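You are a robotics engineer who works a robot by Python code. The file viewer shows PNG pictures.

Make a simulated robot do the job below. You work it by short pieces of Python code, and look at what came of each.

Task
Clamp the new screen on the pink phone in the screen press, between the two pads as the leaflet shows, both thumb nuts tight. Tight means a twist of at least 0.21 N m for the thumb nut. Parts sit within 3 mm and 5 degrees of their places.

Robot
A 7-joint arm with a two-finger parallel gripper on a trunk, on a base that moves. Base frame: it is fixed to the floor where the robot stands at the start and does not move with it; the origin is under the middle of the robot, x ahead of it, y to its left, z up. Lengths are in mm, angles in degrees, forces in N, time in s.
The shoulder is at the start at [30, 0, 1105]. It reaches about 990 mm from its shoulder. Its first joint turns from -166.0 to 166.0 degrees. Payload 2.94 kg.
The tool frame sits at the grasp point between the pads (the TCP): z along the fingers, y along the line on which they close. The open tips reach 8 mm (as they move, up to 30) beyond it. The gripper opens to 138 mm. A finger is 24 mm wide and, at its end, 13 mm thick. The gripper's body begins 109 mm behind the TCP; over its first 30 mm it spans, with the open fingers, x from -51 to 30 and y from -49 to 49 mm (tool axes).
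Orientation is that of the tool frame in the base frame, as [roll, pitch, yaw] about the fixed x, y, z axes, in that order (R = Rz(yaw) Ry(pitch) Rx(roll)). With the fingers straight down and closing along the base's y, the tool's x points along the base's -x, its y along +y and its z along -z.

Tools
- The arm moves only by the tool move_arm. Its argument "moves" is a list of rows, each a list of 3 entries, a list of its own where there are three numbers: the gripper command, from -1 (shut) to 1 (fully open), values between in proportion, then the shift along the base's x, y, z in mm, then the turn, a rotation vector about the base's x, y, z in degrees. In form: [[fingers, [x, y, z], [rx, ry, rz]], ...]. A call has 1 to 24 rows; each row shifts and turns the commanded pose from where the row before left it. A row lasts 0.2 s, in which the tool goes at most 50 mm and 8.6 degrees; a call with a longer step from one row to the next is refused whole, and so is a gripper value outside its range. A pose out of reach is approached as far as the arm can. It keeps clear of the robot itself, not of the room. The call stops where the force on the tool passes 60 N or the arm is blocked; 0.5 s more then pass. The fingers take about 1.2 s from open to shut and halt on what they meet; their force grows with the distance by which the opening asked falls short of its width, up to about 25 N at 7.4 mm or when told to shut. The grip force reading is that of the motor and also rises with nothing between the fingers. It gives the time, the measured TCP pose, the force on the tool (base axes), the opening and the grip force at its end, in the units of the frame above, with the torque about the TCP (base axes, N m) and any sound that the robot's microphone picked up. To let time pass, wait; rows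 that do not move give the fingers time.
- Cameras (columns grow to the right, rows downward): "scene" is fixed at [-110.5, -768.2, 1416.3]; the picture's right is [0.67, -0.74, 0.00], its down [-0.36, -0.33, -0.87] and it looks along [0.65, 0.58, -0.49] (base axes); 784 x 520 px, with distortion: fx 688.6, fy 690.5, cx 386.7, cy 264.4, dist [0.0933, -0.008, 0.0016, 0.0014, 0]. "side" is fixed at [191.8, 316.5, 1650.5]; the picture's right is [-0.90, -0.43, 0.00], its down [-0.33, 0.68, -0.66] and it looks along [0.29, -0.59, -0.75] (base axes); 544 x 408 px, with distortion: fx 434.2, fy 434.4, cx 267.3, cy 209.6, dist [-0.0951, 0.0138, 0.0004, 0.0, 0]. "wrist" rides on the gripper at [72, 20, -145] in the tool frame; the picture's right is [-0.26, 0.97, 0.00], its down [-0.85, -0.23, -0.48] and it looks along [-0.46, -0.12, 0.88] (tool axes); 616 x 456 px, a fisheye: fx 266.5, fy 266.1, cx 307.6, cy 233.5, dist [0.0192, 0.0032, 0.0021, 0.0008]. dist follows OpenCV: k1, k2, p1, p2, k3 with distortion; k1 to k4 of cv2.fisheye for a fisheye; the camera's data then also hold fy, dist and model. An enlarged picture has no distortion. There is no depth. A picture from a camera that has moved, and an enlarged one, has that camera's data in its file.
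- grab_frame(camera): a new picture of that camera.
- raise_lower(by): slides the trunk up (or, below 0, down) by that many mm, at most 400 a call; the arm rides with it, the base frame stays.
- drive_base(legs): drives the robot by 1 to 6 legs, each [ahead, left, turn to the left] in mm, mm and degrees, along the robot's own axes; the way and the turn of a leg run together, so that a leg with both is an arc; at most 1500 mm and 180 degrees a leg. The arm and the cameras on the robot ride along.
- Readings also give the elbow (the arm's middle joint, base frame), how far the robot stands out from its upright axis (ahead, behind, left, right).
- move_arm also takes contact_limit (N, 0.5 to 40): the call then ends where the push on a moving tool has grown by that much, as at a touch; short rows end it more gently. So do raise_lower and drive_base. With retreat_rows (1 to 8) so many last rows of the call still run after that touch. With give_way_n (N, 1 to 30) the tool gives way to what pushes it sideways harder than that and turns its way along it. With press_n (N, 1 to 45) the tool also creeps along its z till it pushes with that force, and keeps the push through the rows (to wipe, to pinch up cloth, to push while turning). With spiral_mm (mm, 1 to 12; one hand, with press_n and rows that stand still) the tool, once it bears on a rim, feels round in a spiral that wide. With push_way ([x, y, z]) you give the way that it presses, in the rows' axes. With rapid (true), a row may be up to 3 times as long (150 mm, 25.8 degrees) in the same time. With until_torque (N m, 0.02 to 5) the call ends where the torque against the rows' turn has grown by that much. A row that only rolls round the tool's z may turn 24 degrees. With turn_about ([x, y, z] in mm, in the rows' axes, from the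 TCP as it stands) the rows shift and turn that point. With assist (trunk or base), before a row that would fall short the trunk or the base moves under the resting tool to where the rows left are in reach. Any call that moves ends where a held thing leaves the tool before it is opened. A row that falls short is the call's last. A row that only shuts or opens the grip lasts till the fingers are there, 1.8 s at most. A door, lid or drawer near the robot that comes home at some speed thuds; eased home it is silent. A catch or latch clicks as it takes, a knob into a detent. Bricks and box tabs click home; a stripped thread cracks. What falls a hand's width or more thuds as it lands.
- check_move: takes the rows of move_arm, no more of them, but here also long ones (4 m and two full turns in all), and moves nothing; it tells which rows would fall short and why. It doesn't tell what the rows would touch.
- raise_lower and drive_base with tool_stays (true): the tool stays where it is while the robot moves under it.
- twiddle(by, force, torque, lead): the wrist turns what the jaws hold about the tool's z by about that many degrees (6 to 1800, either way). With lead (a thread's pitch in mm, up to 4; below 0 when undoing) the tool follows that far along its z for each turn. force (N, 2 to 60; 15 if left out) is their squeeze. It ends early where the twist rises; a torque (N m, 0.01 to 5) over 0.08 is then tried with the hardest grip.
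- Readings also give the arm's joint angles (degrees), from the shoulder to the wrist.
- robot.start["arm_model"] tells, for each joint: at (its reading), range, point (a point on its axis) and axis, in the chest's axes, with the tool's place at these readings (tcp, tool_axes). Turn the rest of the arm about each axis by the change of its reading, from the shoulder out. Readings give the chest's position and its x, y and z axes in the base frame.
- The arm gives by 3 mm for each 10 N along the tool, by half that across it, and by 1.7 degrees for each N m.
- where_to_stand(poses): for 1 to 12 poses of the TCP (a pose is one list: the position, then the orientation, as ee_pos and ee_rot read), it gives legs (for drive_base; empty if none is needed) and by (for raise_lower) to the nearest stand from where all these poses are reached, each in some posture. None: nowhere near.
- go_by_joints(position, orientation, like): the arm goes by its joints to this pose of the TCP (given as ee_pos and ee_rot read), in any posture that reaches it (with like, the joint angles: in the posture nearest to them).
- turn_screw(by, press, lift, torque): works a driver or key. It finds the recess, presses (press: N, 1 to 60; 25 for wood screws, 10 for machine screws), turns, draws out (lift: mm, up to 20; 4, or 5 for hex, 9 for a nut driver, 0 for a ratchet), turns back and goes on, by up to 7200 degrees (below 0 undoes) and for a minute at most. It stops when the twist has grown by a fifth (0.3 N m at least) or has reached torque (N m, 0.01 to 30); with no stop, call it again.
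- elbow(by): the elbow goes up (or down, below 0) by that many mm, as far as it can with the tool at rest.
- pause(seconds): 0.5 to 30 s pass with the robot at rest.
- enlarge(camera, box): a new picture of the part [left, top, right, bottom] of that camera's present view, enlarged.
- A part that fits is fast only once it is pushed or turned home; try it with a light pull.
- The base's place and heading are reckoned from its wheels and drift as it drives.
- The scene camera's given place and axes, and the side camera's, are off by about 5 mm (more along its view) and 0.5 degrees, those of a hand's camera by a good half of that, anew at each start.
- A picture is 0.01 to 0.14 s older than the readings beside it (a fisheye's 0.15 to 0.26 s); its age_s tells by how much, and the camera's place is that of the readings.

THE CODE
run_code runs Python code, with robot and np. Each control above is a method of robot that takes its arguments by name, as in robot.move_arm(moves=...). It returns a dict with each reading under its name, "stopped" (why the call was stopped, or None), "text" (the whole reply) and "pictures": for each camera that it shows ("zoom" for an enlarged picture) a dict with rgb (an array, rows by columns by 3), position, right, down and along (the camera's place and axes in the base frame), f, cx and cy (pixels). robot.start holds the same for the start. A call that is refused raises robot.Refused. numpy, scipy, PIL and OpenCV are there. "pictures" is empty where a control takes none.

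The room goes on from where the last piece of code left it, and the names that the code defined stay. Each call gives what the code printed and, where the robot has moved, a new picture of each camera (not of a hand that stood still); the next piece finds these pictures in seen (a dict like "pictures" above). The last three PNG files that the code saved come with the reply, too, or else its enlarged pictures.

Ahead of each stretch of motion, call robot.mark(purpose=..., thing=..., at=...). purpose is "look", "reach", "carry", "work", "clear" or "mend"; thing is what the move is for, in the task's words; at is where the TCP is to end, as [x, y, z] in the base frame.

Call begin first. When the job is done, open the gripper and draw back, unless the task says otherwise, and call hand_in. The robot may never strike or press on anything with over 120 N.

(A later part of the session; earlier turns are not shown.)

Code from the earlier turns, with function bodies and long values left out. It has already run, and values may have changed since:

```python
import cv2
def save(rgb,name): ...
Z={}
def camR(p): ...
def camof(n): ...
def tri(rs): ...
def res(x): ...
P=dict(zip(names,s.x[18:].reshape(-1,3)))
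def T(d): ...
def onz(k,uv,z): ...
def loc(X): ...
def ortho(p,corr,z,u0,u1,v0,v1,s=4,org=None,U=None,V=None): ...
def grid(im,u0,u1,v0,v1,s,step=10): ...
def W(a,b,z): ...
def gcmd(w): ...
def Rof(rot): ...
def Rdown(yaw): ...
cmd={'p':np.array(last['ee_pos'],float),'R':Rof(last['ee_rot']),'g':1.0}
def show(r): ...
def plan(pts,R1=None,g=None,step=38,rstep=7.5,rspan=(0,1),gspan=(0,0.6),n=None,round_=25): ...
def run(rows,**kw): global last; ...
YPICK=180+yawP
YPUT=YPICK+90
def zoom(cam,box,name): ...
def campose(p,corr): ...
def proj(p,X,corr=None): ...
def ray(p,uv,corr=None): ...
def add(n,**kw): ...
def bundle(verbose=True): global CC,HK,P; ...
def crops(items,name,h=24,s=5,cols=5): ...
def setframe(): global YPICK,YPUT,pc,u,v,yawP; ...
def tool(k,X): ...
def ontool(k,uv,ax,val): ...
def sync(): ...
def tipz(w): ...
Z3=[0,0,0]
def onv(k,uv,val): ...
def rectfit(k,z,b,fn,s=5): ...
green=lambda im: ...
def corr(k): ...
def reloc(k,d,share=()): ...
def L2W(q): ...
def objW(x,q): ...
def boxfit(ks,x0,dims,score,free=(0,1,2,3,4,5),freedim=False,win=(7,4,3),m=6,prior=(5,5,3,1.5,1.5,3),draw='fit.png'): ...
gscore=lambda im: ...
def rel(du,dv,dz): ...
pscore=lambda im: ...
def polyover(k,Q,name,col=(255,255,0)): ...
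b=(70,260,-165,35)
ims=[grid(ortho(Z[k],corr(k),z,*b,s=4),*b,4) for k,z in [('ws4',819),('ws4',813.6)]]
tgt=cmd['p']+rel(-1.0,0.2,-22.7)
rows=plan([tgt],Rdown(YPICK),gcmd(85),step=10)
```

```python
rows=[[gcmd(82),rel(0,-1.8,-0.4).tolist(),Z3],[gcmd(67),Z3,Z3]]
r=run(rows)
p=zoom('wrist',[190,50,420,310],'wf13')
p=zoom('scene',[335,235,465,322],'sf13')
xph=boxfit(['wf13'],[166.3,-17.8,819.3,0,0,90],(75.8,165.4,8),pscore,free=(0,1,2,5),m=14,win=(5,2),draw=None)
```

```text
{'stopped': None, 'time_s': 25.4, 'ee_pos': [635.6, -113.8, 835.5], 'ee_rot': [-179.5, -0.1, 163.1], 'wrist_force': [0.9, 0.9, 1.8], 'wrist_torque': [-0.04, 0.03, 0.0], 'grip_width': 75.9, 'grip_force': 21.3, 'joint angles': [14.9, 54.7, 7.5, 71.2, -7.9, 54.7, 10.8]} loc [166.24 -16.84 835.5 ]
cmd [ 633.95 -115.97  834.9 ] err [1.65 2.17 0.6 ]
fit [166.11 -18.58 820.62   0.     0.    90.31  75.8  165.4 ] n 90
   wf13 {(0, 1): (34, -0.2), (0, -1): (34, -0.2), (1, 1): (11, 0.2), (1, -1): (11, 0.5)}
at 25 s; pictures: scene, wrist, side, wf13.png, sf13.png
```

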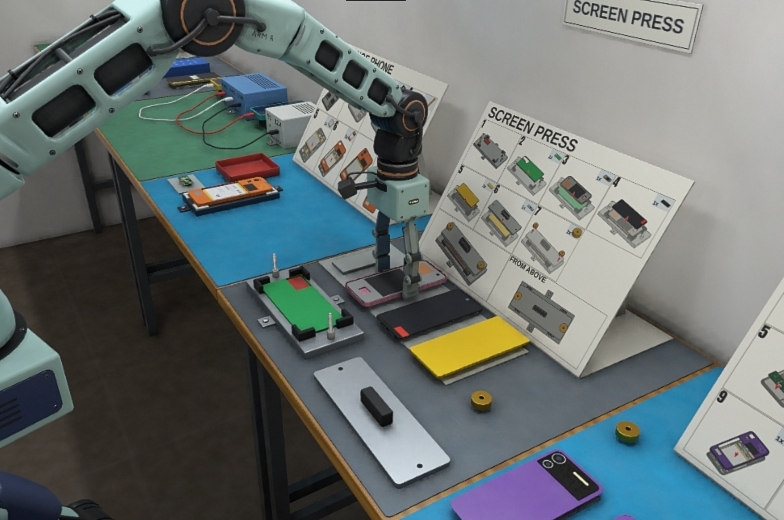

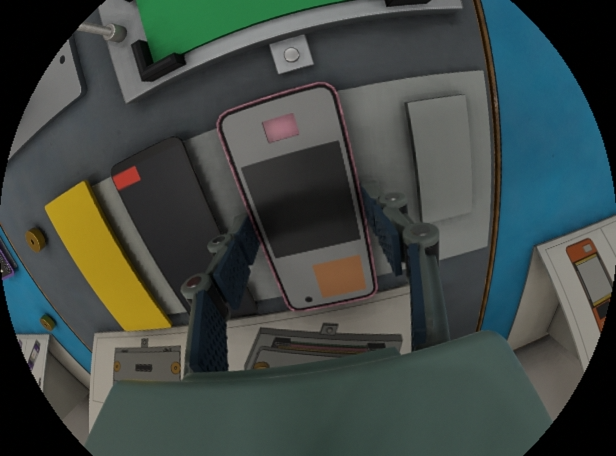

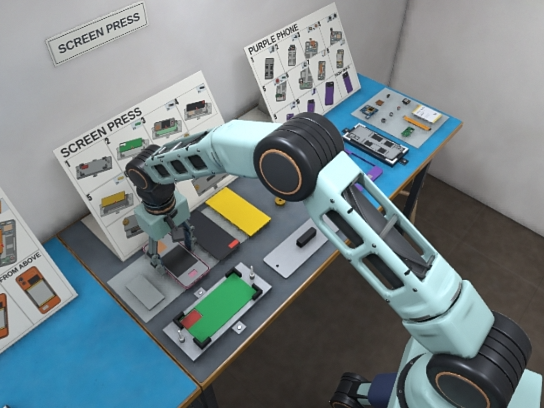

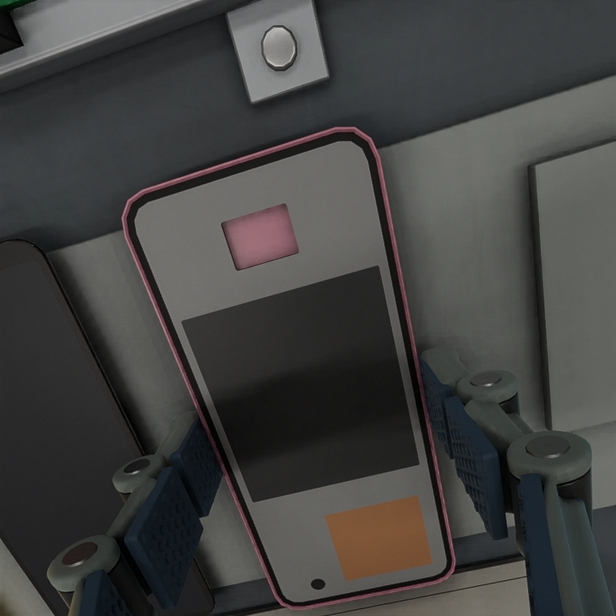

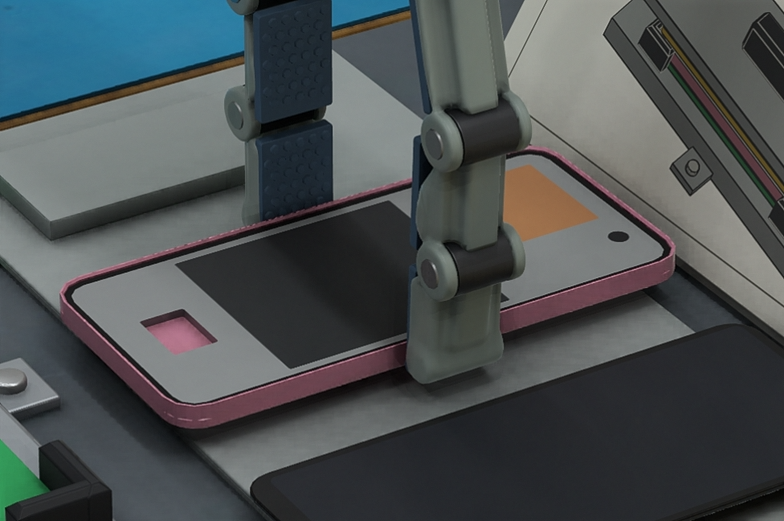

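```python
tgt=W(-0.8,-0.8,860)
c=loc(cmd['p'])
rows=plan([W(c[0],c[1],895),W(0,0,899),tgt],Rdown(YPUT),step=26,rstep=7.0,rspan=(0.2,0.85),round_=30)
robot.mark(purpose='carry',thing='pink phone',at=tgt.tolist())
r=run(rows)
p=zoom('scene',[235,235,385,365],'sp14')
p=zoom('side',[155,255,285,368],'dp14')
p=zoom('wrist',[170,20,430,340],'wp14')
```

```text
{'stopped': None, 'time_s': 29.9, 'ee_pos': [483.0, -46.8, 861.9], 'ee_rot': [179.9, 0.0, -107.0], 'wrist_force': [-0.5, -0.9, -1.3], 'wrist_torque': [0.0, 0.0, -0.02], 'grip_width': 75.9, 'grip_force': 20.8, 'joint angles': [29.3, 34.9, 28.7, 111.4, -25.3, 39.9, -58.1]} loc [  0.72   2.59 861.9 ]
cmd [480.56 -49.6  860.  ] err [2.44 2.8  1.9 ]
at 30 s; pictures: scene, wrist, side, sp14.png, dp14.png, wp14.png
```

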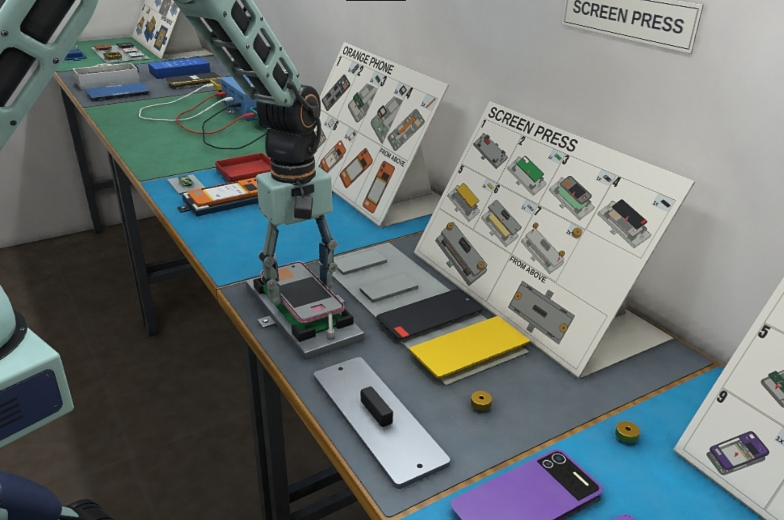

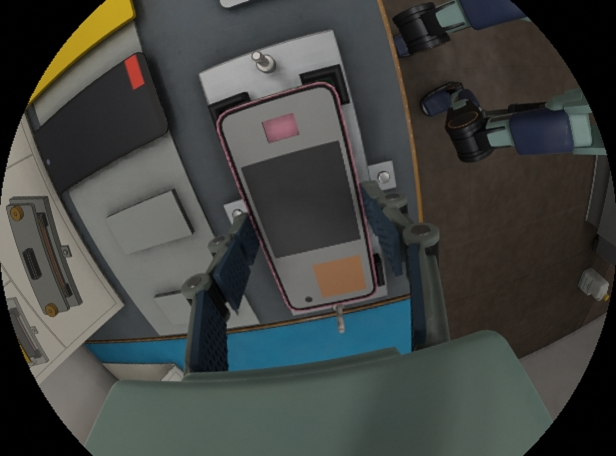

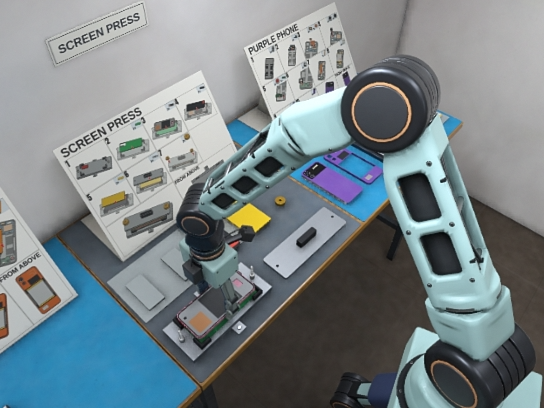

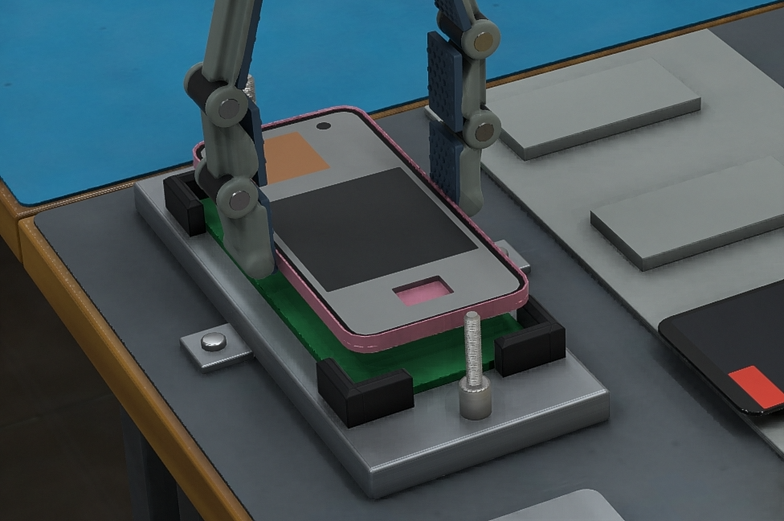

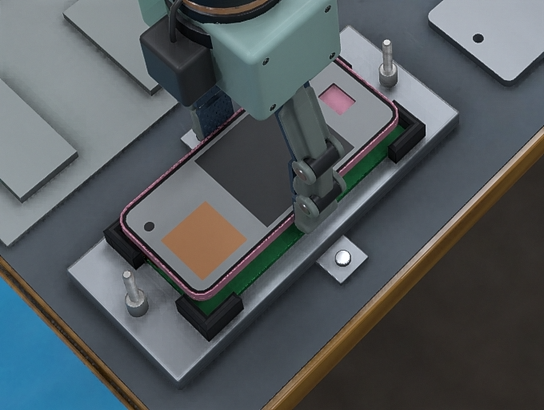

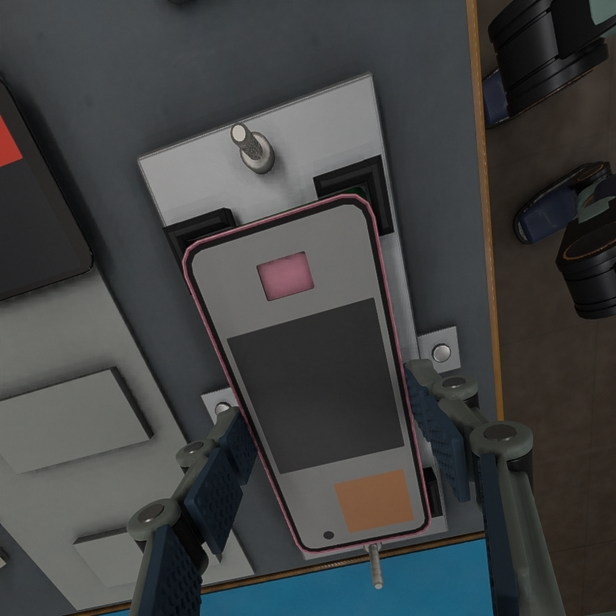

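```python
reloc('wp14',{'studB':(238.5,132),'studA':(379,585),'tabN':(441,353),'baseFB':(139.5,160),'baseNB':(371,76)})
x=boxfit(['sp14','dp14'],[0,2,846,0,0,0],(75.8,165.4,7.5),pscore,m=14,win=(6,3,2),draw=None)
x=boxfit(['wp14','sp14','dp14'],[0,2,846,0,0,0],(75.8,165.4,7.5),pscore,m=14,win=(6,3,2))
# check with the marks on the phone
for nm,d,ref in (('cam',{'sp14':(324,125.5),'dp14':(149,226.5),'wp14':(328.5,535)},'phcam'),('bat4',{'dp14':(275,226),'wp14':(404,445)},'bat4'),('bat3',{'sp14':(402,167),'dp14':(194,161),'wp14':(281,473)},'bat3'),('bat2',{'sp14':(478,247),'wp14':(227.5,338.5)},'bat2'),('bat1',{'sp14':(326,292),'wp14':(374,298)},'bat1')):
    X=loc(tri([ray(Z[k],uv,corr(k)) for k,uv in d.items()]));q=loc(P[ref])-[166.3,-17.8,0];print(nm,X,'centre',X[:2]-[-q[1],q[0]])
```

```text
reloc wp14 [ 0.27  0.95 -0.76 -0.32  0.01 -0.13] {'studB': [1.2, 1.0], 'studA': [-1.4, 0.3], 'tabN': [0.4, -0.2], 'baseFB': [-0.4, 0.3], 'baseNB': [-0.3, -2.1]}
fit [  4.01   8.55 839.91   0.14  -0.09  -0.16  75.8  165.4 ] n 113
   sp14 {(0, 1): (33, 0.0), (0, -1): (15, -0.1), (1, 1): (7, -0.0), (1, -1): (10, 0.0)}
   dp14 {(0, 1): (23, -0.3), (0, -1): (25, -0.1)}
fit [  1.2    1.52 845.04   0.04   0.77  -0.57  75.8  165.4 ] n 205
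   wp14 {(0, 1): (29, -0.7), (0, -1): (27, -0.8), (1, 1): (11, -0.6), (1, -1): (11, -0.3)}
   sp14 {(0, 1): (33, 0.8), (0, -1): (15, -0.2), (1, 1): (7, 1.1), (1, -1): (10, -0.2)}
   dp14 {(0, 1): (21, -0.6), (0, -1): (25, 0.4), (1, 1): (6, -0.2), (1, -1): (10, 0.8)}
cam [ 20.12  73.63 843.07] centre [1.65 1.76]
bat4 [-32.19  25.47 845.31] centre [-1.01 -0.7 ]
bat3 [ 33.39  27.68 842.35] centre [1.69 2.07]
bat2 [ 32.67 -43.32 842.9 ] centre [1.12 1.35]
bat1 [-31.03 -42.77 842.89] centre [0.71 2.07]
at 30 s; pictures: fit.png
```

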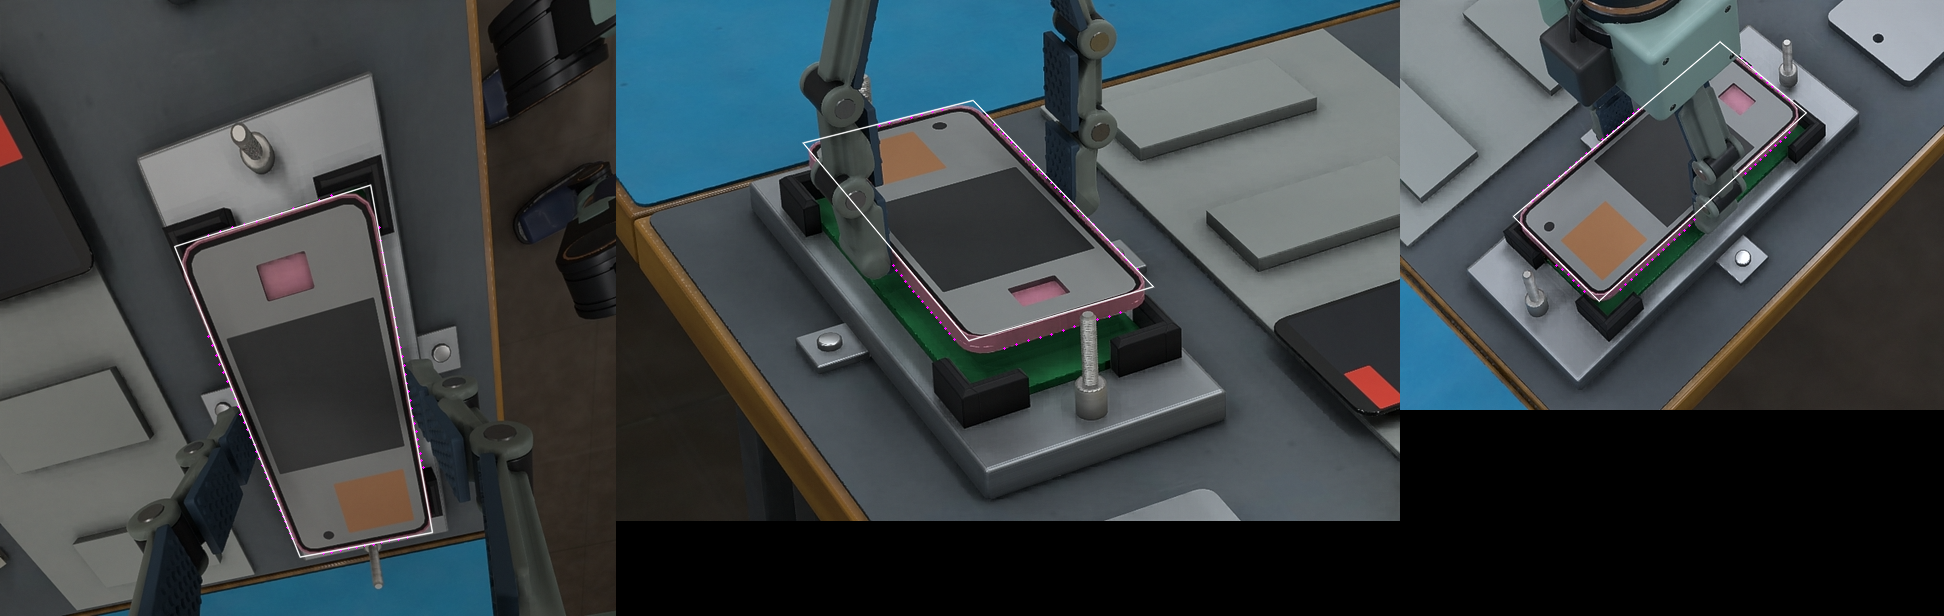

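```python
g=cmd['g']
rows=[[g,rel(-1.0,-2.1,-3).tolist(),[0,0,0.4]]]+[[g,[0,0,-2.5],Z3]]*5+[[g,[0,0,-1.5],Z3]]*4
robot.mark(purpose='carry',thing='pink phone',at=W(0,0,844.5).tolist())
c0=cmd['p'].copy();R0=cmd['R']
r=run(rows,contact_limit=5)
p=zoom('scene',[235,235,385,365],'sp15')
p=zoom('side',[155,255,285,368],'dp15')
p=zoom('wrist',[170,20,430,340],'wp15')
```

```text
{'stopped': "stopped in row 8: the force on the tool changed by as much as was asked; the commanded pose now lies on the row's line, as far along as the tool got", 'time_s': 32.0, 'ee_pos': [480.8, -49.7, 845.6], 'ee_rot': [-179.8, 0.1, -106.9], 'wrist_force': [0.5, -0.1, -1.9], 'wrist_torque': [0.03, -0.03, -0.03], 'grip_width': 75.9, 'grip_force': 20.7, 'joint angles': [28.5, 36.4, 27.4, 112.4, -26.8, 37.2, -57.3]} loc [ -0.54  -0.83 845.6 ]
  > stopped in row 8: the force on the tool changed by as much as was asked; the commanded pose now lies on the row's line, as far along as the tool got
cmd [480.8 -49.7 845.6] err [0. 0. 0.]
at 32 s; pictures: scene, wrist, side, sp15.png, dp15.png, wp15.png
```

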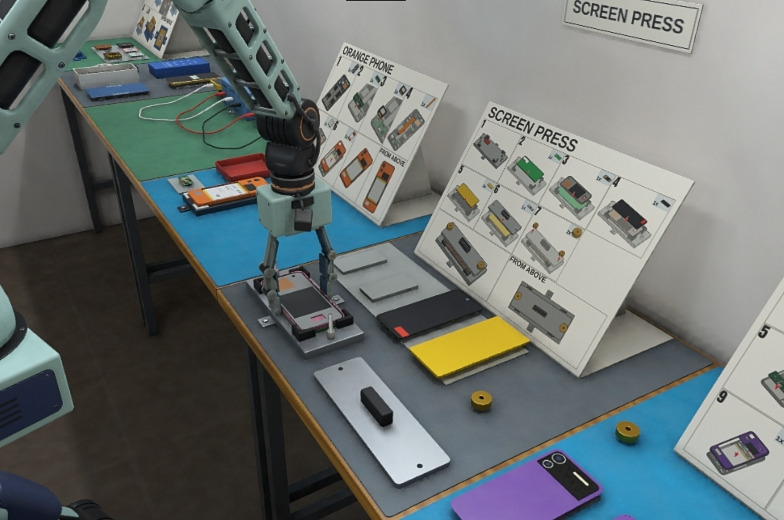

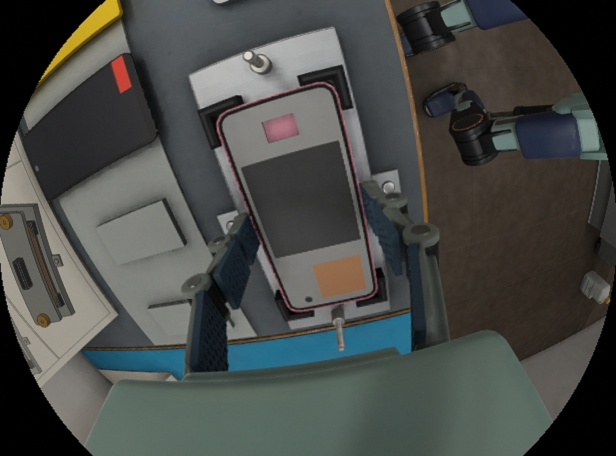

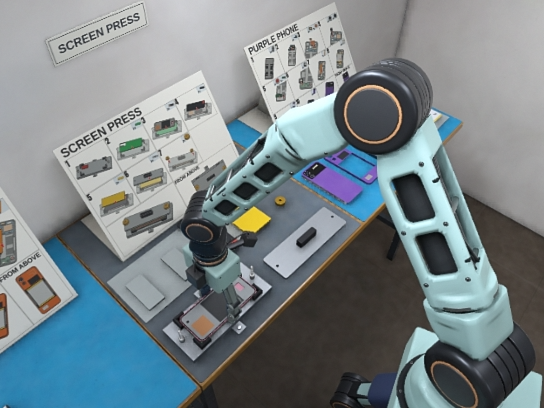

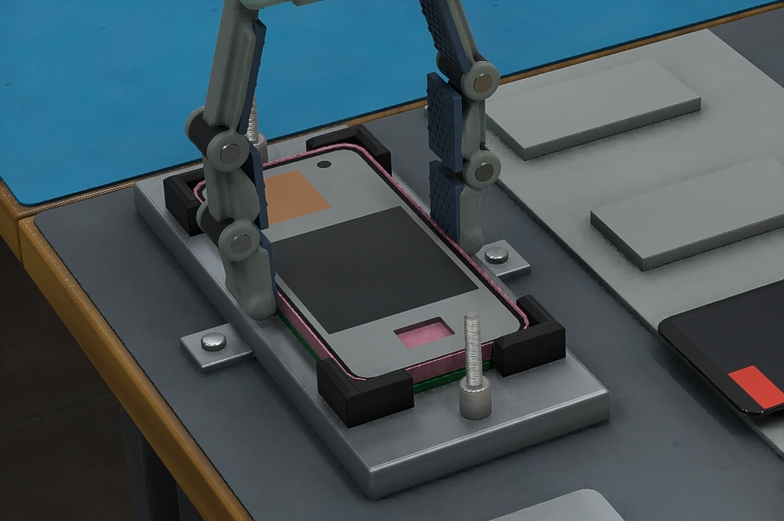

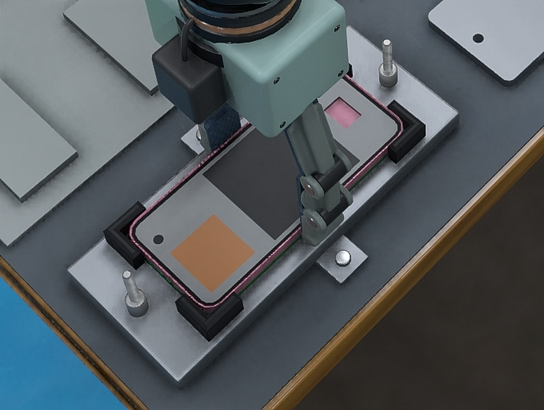

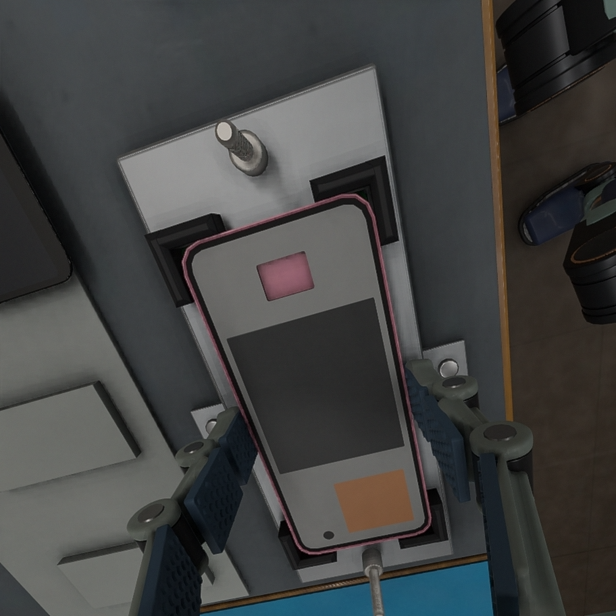

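```python
robot.mark(purpose='clear',thing='pink phone',at=W(0,0,875).tolist())
r=run([[gcmd(86),Z3,Z3]])
sync()
tgt=W(166.0,-119.7,856)
rows=plan([W(-0.5,-0.8,896),W(166.0,-119.7,893),tgt],Rdown(YPICK),gcmd(85),step=34,rstep=8,rspan=(0.12,0.88),round_=28)
robot.mark(purpose='reach',thing='new screen',at=tgt.tolist())
r=run(rows)
p=zoom('scene',[235,235,385,365],'sp16')
p=zoom('side',[155,255,285,368],'dp16')
p=zoom('wrist',[190,50,420,310],'wf16')
```

```text
{'stopped': None, 'time_s': 32.7, 'ee_pos': [480.9, -50.2, 844.4], 'ee_rot': [-179.7, 0.1, -106.3], 'wrist_force': [0.1, 0.0, -0.1], 'wrist_torque': [0.01, -0.01, 0.02], 'grip_width': 85.7, 'grip_force': 0.1, 'joint angles': [28.6, 36.4, 27.5, 112.5, -26.9, 37.1, -57.7]} loc [ -0.3   -1.28 844.4 ]
  > mean force: [0.07, 0.21, -0.75]
cmd [480.8 -49.7 845.6] err [ 0.1 -0.5 -1.2]
{'stopped': None, 'time_s': 36.2, 'ee_pos': [604.0, -212.7, 856.9], 'ee_rot': [-180.0, -0.3, 162.9], 'wrist_force': [0.7, 0.1, -0.1], 'wrist_torque': [0.04, 0.0, 0.02], 'grip_width': 85.7, 'grip_force': 0.0, 'joint angles': [24.0, 52.3, 6.4, 72.2, -6.1, 56.0, 0.4]} loc [ 164.95 -120.66  856.9 ]
cmd [ 605.28 -212.09  856.  ] err [-1.28 -0.61  0.9 ]
at 36 s; pictures: scene, wrist, side, sp16.png, dp16.png, wf16.png
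```

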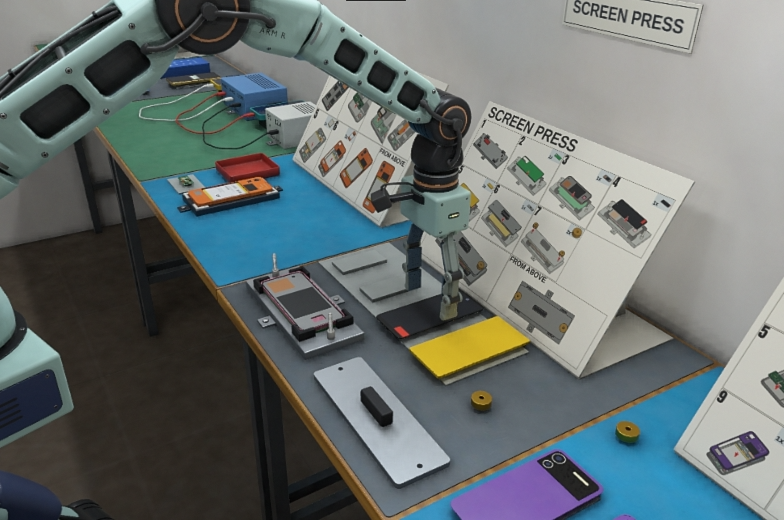

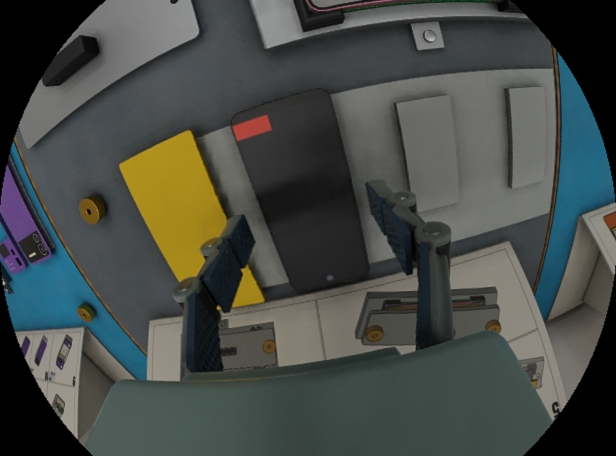

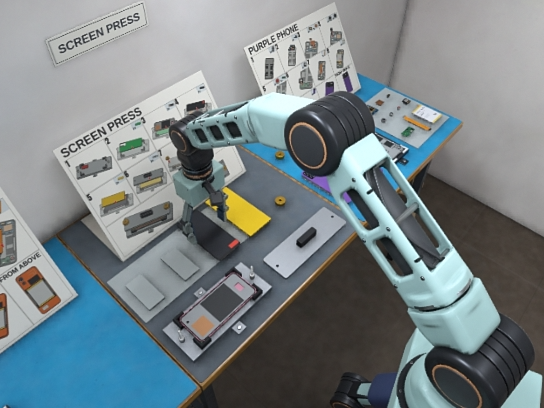

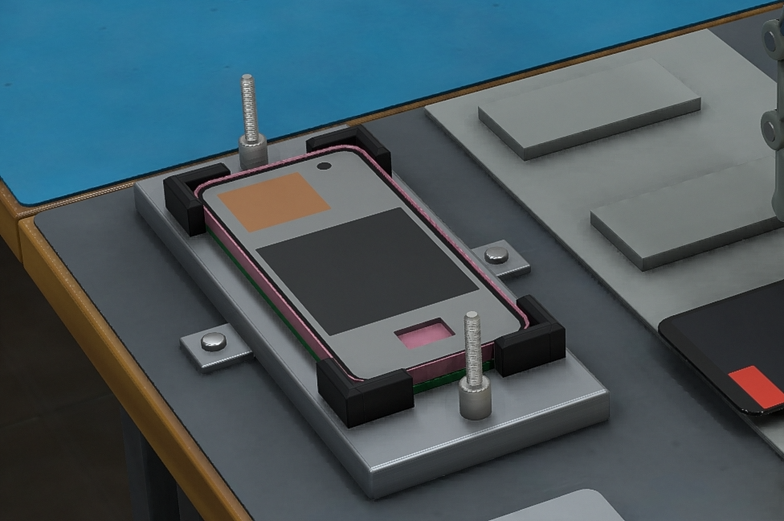

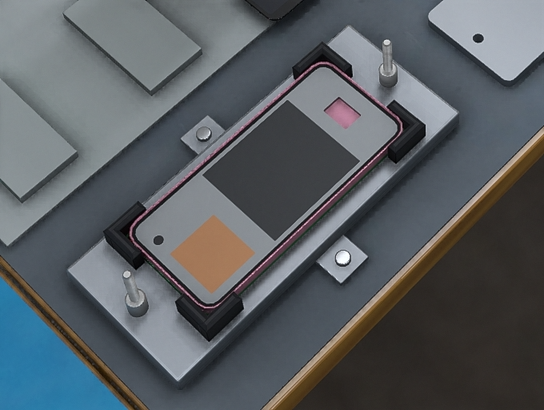

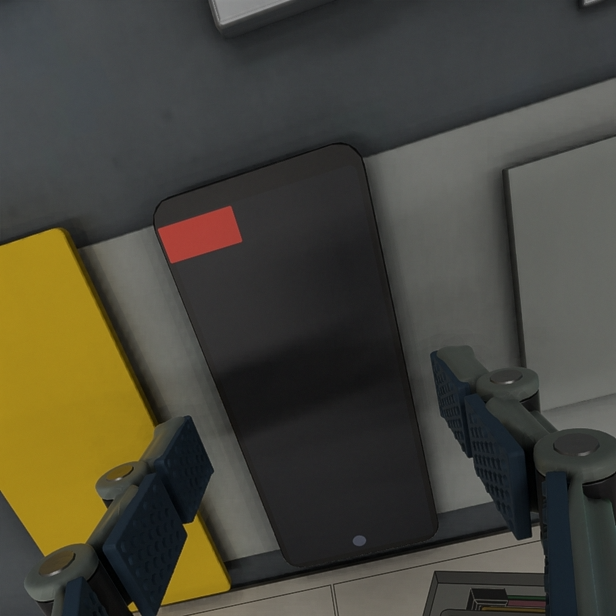

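```python
def gam(im,g=0.55): return (255*(im/255.)**g).astype(np.uint8)
b=(75,255,-165,-75)
a1=grid(gam(ortho(Z['wf16'],corr('wf16'),813.5,*b,s=6)),*b,6,step=5)
b=(75,255,-63,27)
a2=grid(gam(ortho(Z['wf11'],corr('wf11'),819.3,*b,s=6),0.8),*b,6,step=5)
save(np.hstack([a1,a2]),'o1.png')
print('block top',loc(T({'sp16':(642,257),'dp16':(152,88)})),'block foot',loc(T({'sp16':(642,270),'dp16':(152,94)})))
print('block top',loc(T({'sp16':(524,147),'dp16':(24,192)})),'block foot',loc(T({'sp16':(524,160),'dp16':(24,199)})))
p=zoom('scene',[375,265,505,352],'sf16')
p=zoom('scene',[280,305,345,348],'sz16')
```

```text
block top [125.26  -6.01 786.73] block foot [125.76  -5.17 779.64]
block top [124.28  98.34 788.57] block foot [124.85  99.85 780.85]
at 36 s; pictures: o1.png, sf16.png, sz16.png
```

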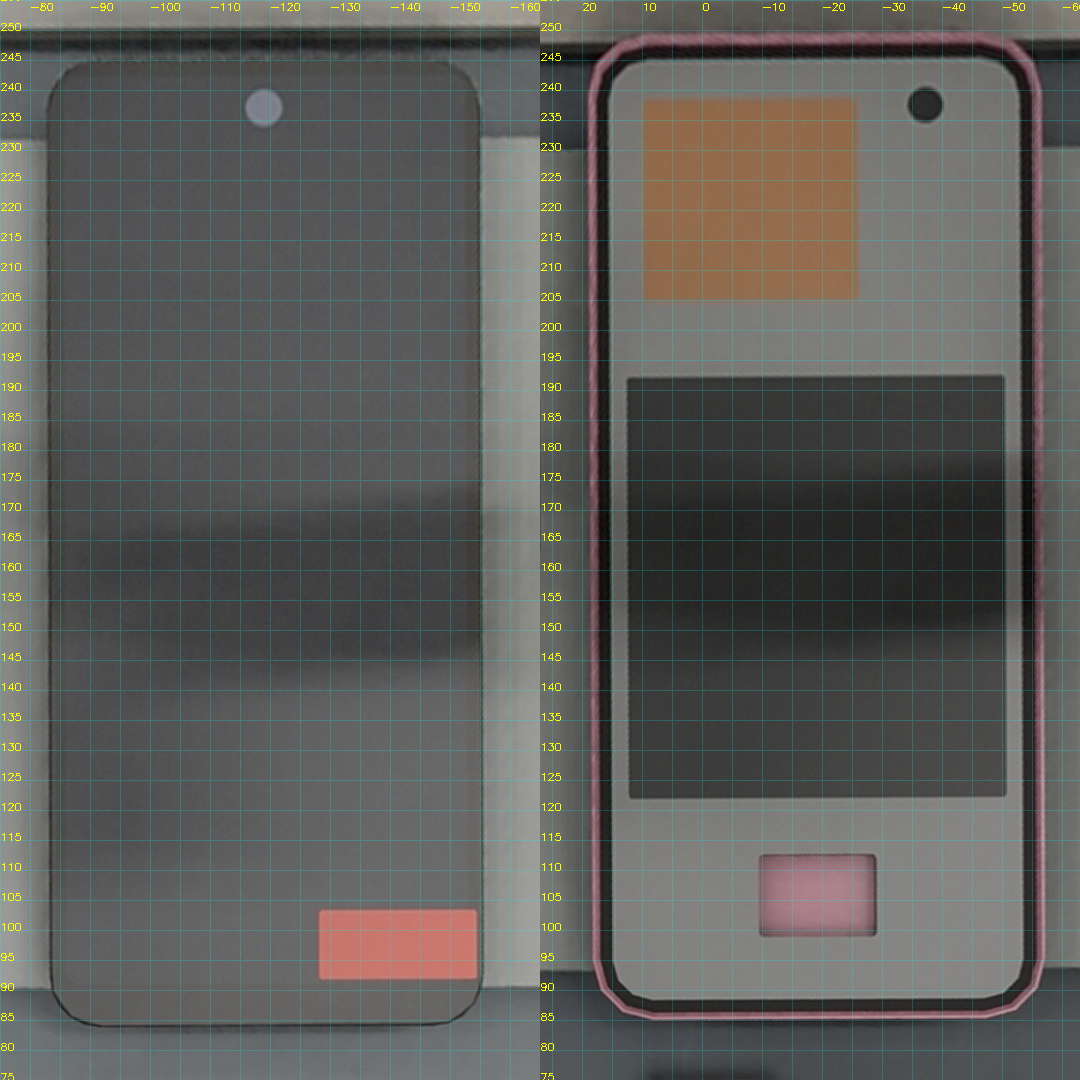

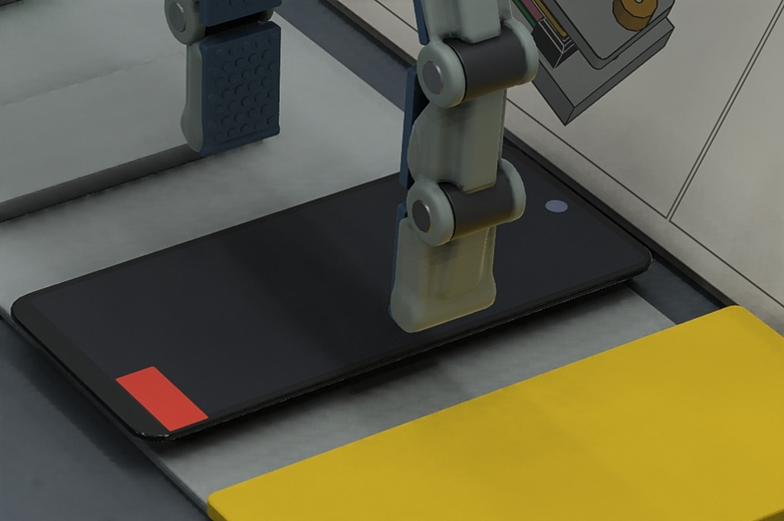

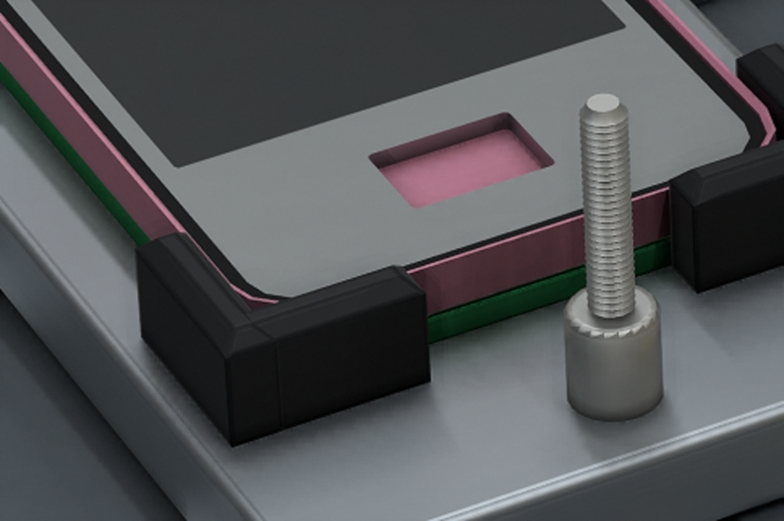

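```python
print('block top',loc(T({'sp16':(591,213),'dp16':(152,88)})),'block foot',loc(T({'sp16':(591,226),'dp16':(152,94)})))
print('block top',loc(T({'sp16':(642,257),'dp16':(201,49)})),'block foot',loc(T({'sp16':(642,270),'dp16':(201,55)})))
print('block top',loc(T({'sp16':(479,107),'dp16':(24,192)})),'block foot',loc(T({'sp16':(479,120),'dp16':(24,199)})))
print('tab',loc(T({'sf16':(154,367),'wf16':(232,206)})),loc(T({'sf16':(208,417),'wf16':(170,263)})),loc(T({'sf16':(153,367),'wf16':(242.5,241.5)})),loc(T({'sf16':(556.5,206.5),'wf16':(359,541)})))
p=zoom('scene',[385,315,450,358],'sz17');save(gam(p['rgb'],0.5),'sz17.png')
p=zoom('scene',[395,265,460,308],'sz18');save(gam(p['rgb'],0.6),'sz18.png')
p=zoom('wrist',[355,170,405,230],'wz18');save(gam(p['rgb'],0.6),'wz18.png')
```

```text
block top [107.96   2.29 811.36] block foot [108.4    3.11 804.48]
block top [108.12 -38.87 811.57] block foot [108.5  -38.18 804.82]
block top [107.25 103.48 813.19] block foot [107.75 104.96 805.71]
tab [  97.57 -130.43  815.97] [ 104.24 -154.99  813.48] [ 104.41 -128.62  812.89] [ 239.51 -119.28  812.26]
at 36 s; pictures: sz17.png, sz18.png, wz18.png
```

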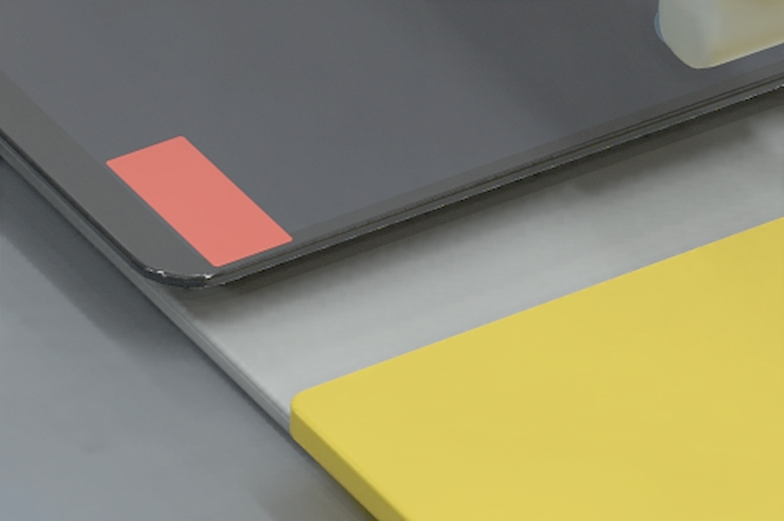

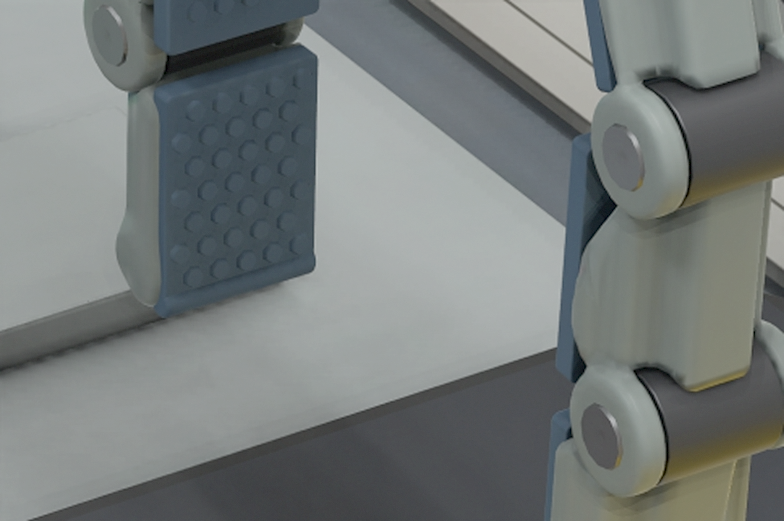

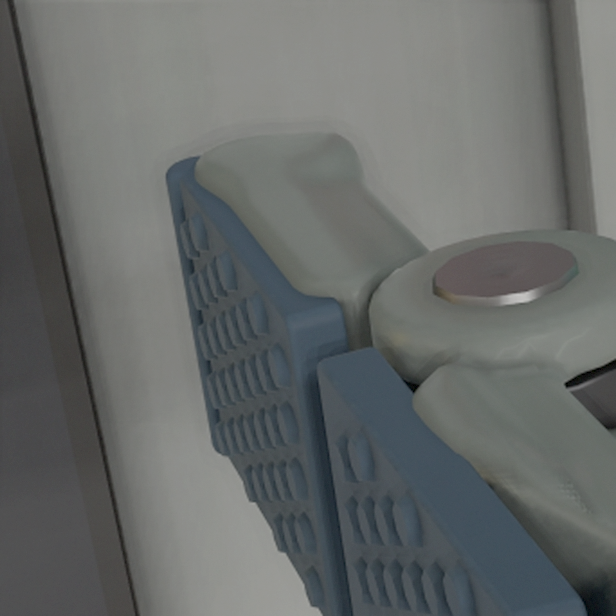

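```python
tgt=cmd['p']+rel(0,1.5,-23.6)
rows=plan([tgt],Rdown(YPICK),gcmd(82),step=10)
robot.mark(purpose='reach',thing='new screen',at=W(165,-119,833).tolist())
r=run(rows)
p=zoom('wrist',[190,50,420,310],'wf19')
p=zoom('scene',[375,270,505,357],'sf19')
b=(75,255,-165,-75)
a1=grid(gam(ortho(Z['wf19'],corr('wf19'),813.3,*b,s=6)),*b,6,step=5);save(a1,'o1.png')
```

```text
{'stopped': None, 'time_s': 37.2, 'ee_pos': [605.4, -210.9, 832.8], 'ee_rot': [-180.0, -0.2, 162.9], 'wrist_force': [0.0, 1.0, 0.2], 'wrist_torque': [0.0, -0.02, -0.01], 'grip_width': 82.4, 'grip_force': 0.2, 'joint angles': [23.7, 54.5, 6.1, 72.4, -6.2, 53.6, 0.6]} loc [ 165.76 -118.53  832.8 ]
cmd [ 605.72 -210.65  832.4 ] err [-0.32 -0.25  0.4 ]
at 37 s; pictures: scene, wrist, side, wf19.png, sf19.png, o1.png
```

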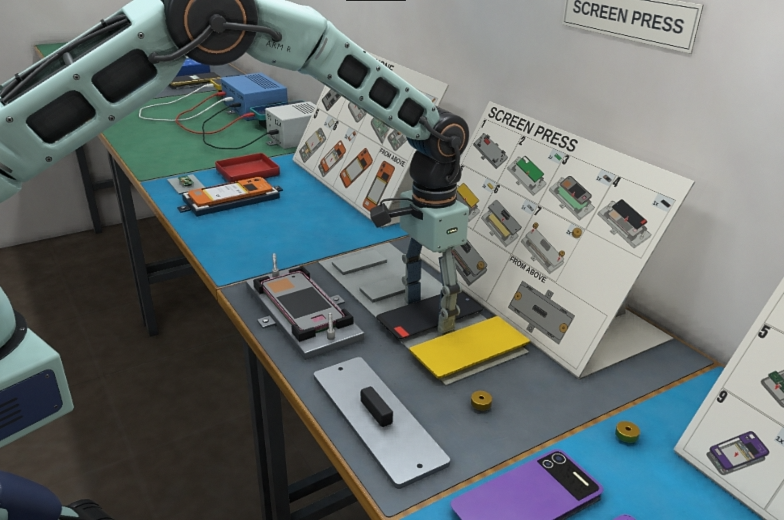

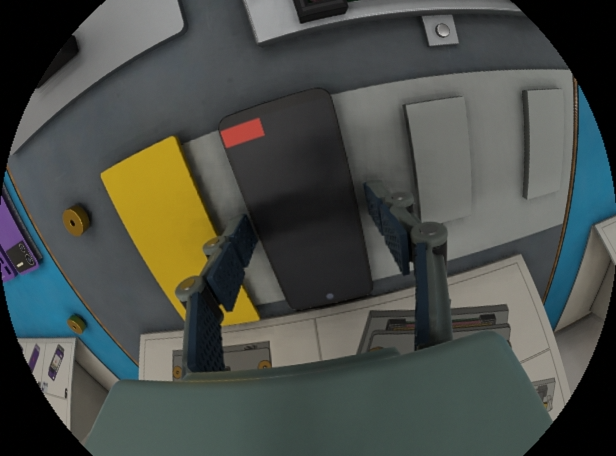

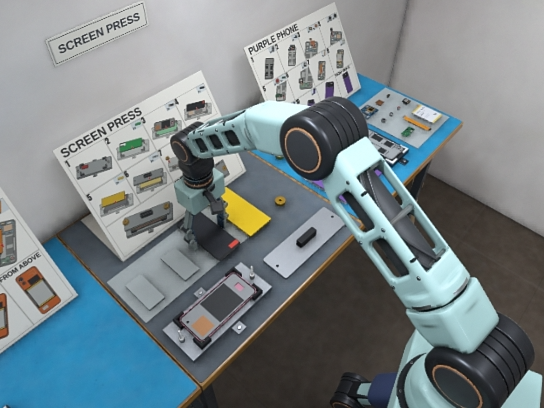

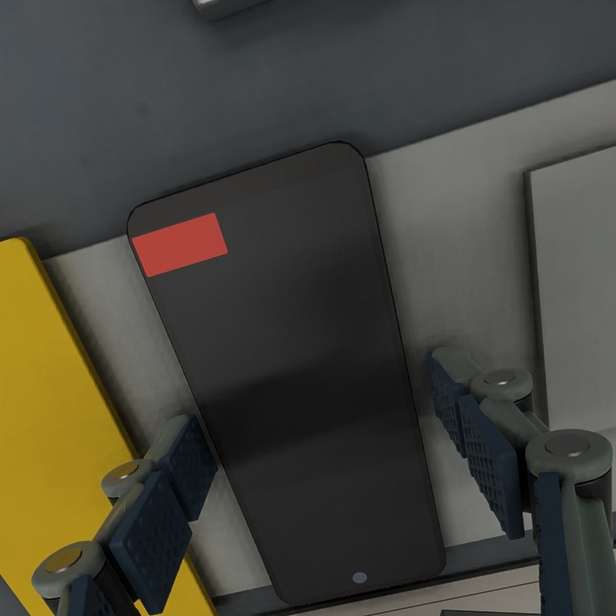

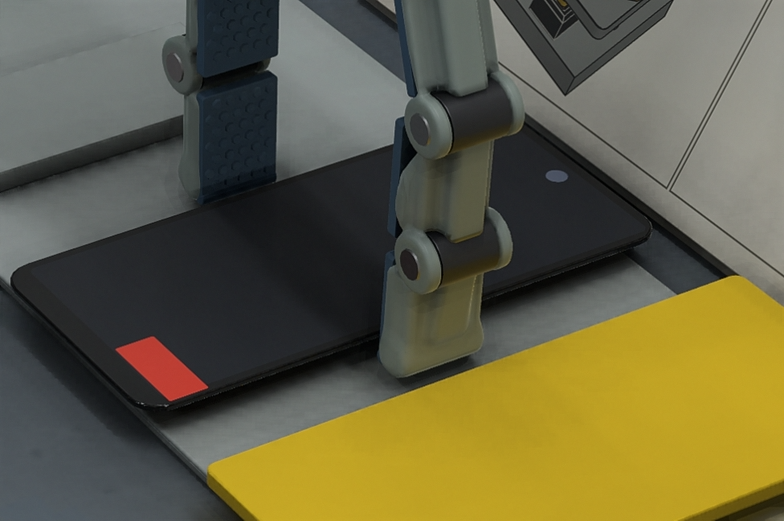

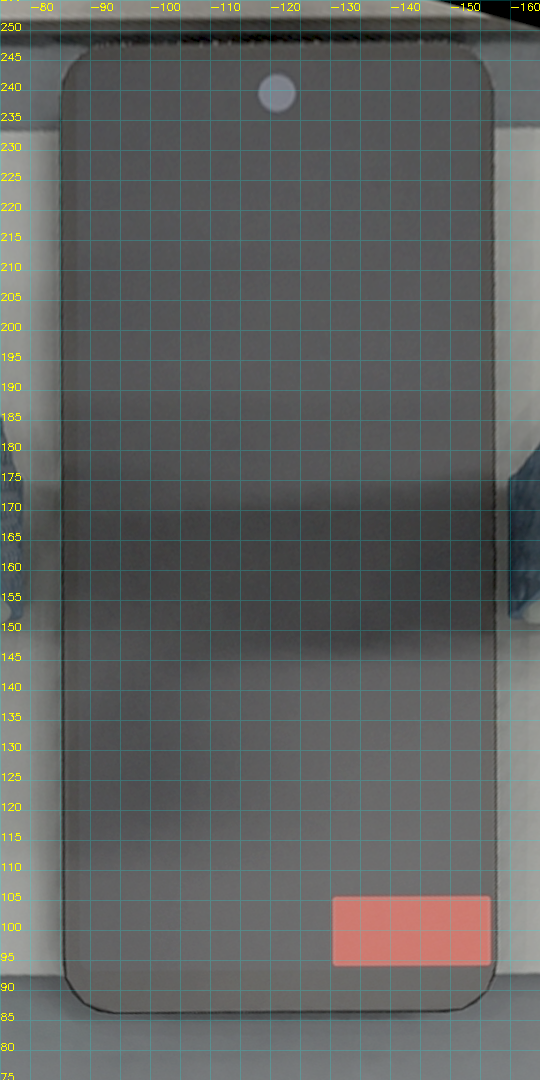

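```python
rows=[[gcmd(79),rel(0.5,-1.6,0).tolist(),Z3],[gcmd(66.5),Z3,Z3]]
r=run(rows)
p=zoom('wrist',[190,50,420,310],'wf20')
p=zoom('scene',[375,270,505,357],'sf20')
b=(75,255,-165,-75)
a1=grid(gam(ortho(Z['wf20'],corr('wf20'),813.3,*b,s=6)),*b,6,step=5);save(a1,'o1.png')
```

```text
{'stopped': None, 'time_s': 38.3, 'ee_pos': [604.3, -214.2, 832.7], 'ee_rot': [-179.9, -0.3, 162.9], 'wrist_force': [-0.8, 1.5, 2.5], 'wrist_torque': [-0.03, -0.01, -0.02], 'grip_width': 72.8, 'grip_force': 14.6, 'joint angles': [23.8, 54.5, 6.0, 72.4, -6.2, 53.5, 0.5]} loc [ 165.68 -122.01  832.7 ]
cmd [ 605.73 -212.33  832.4 ] err [-1.43 -1.87  0.3 ]
at 38 s; pictures: scene, wrist, side, wf20.png, sf20.png, o1.png
```

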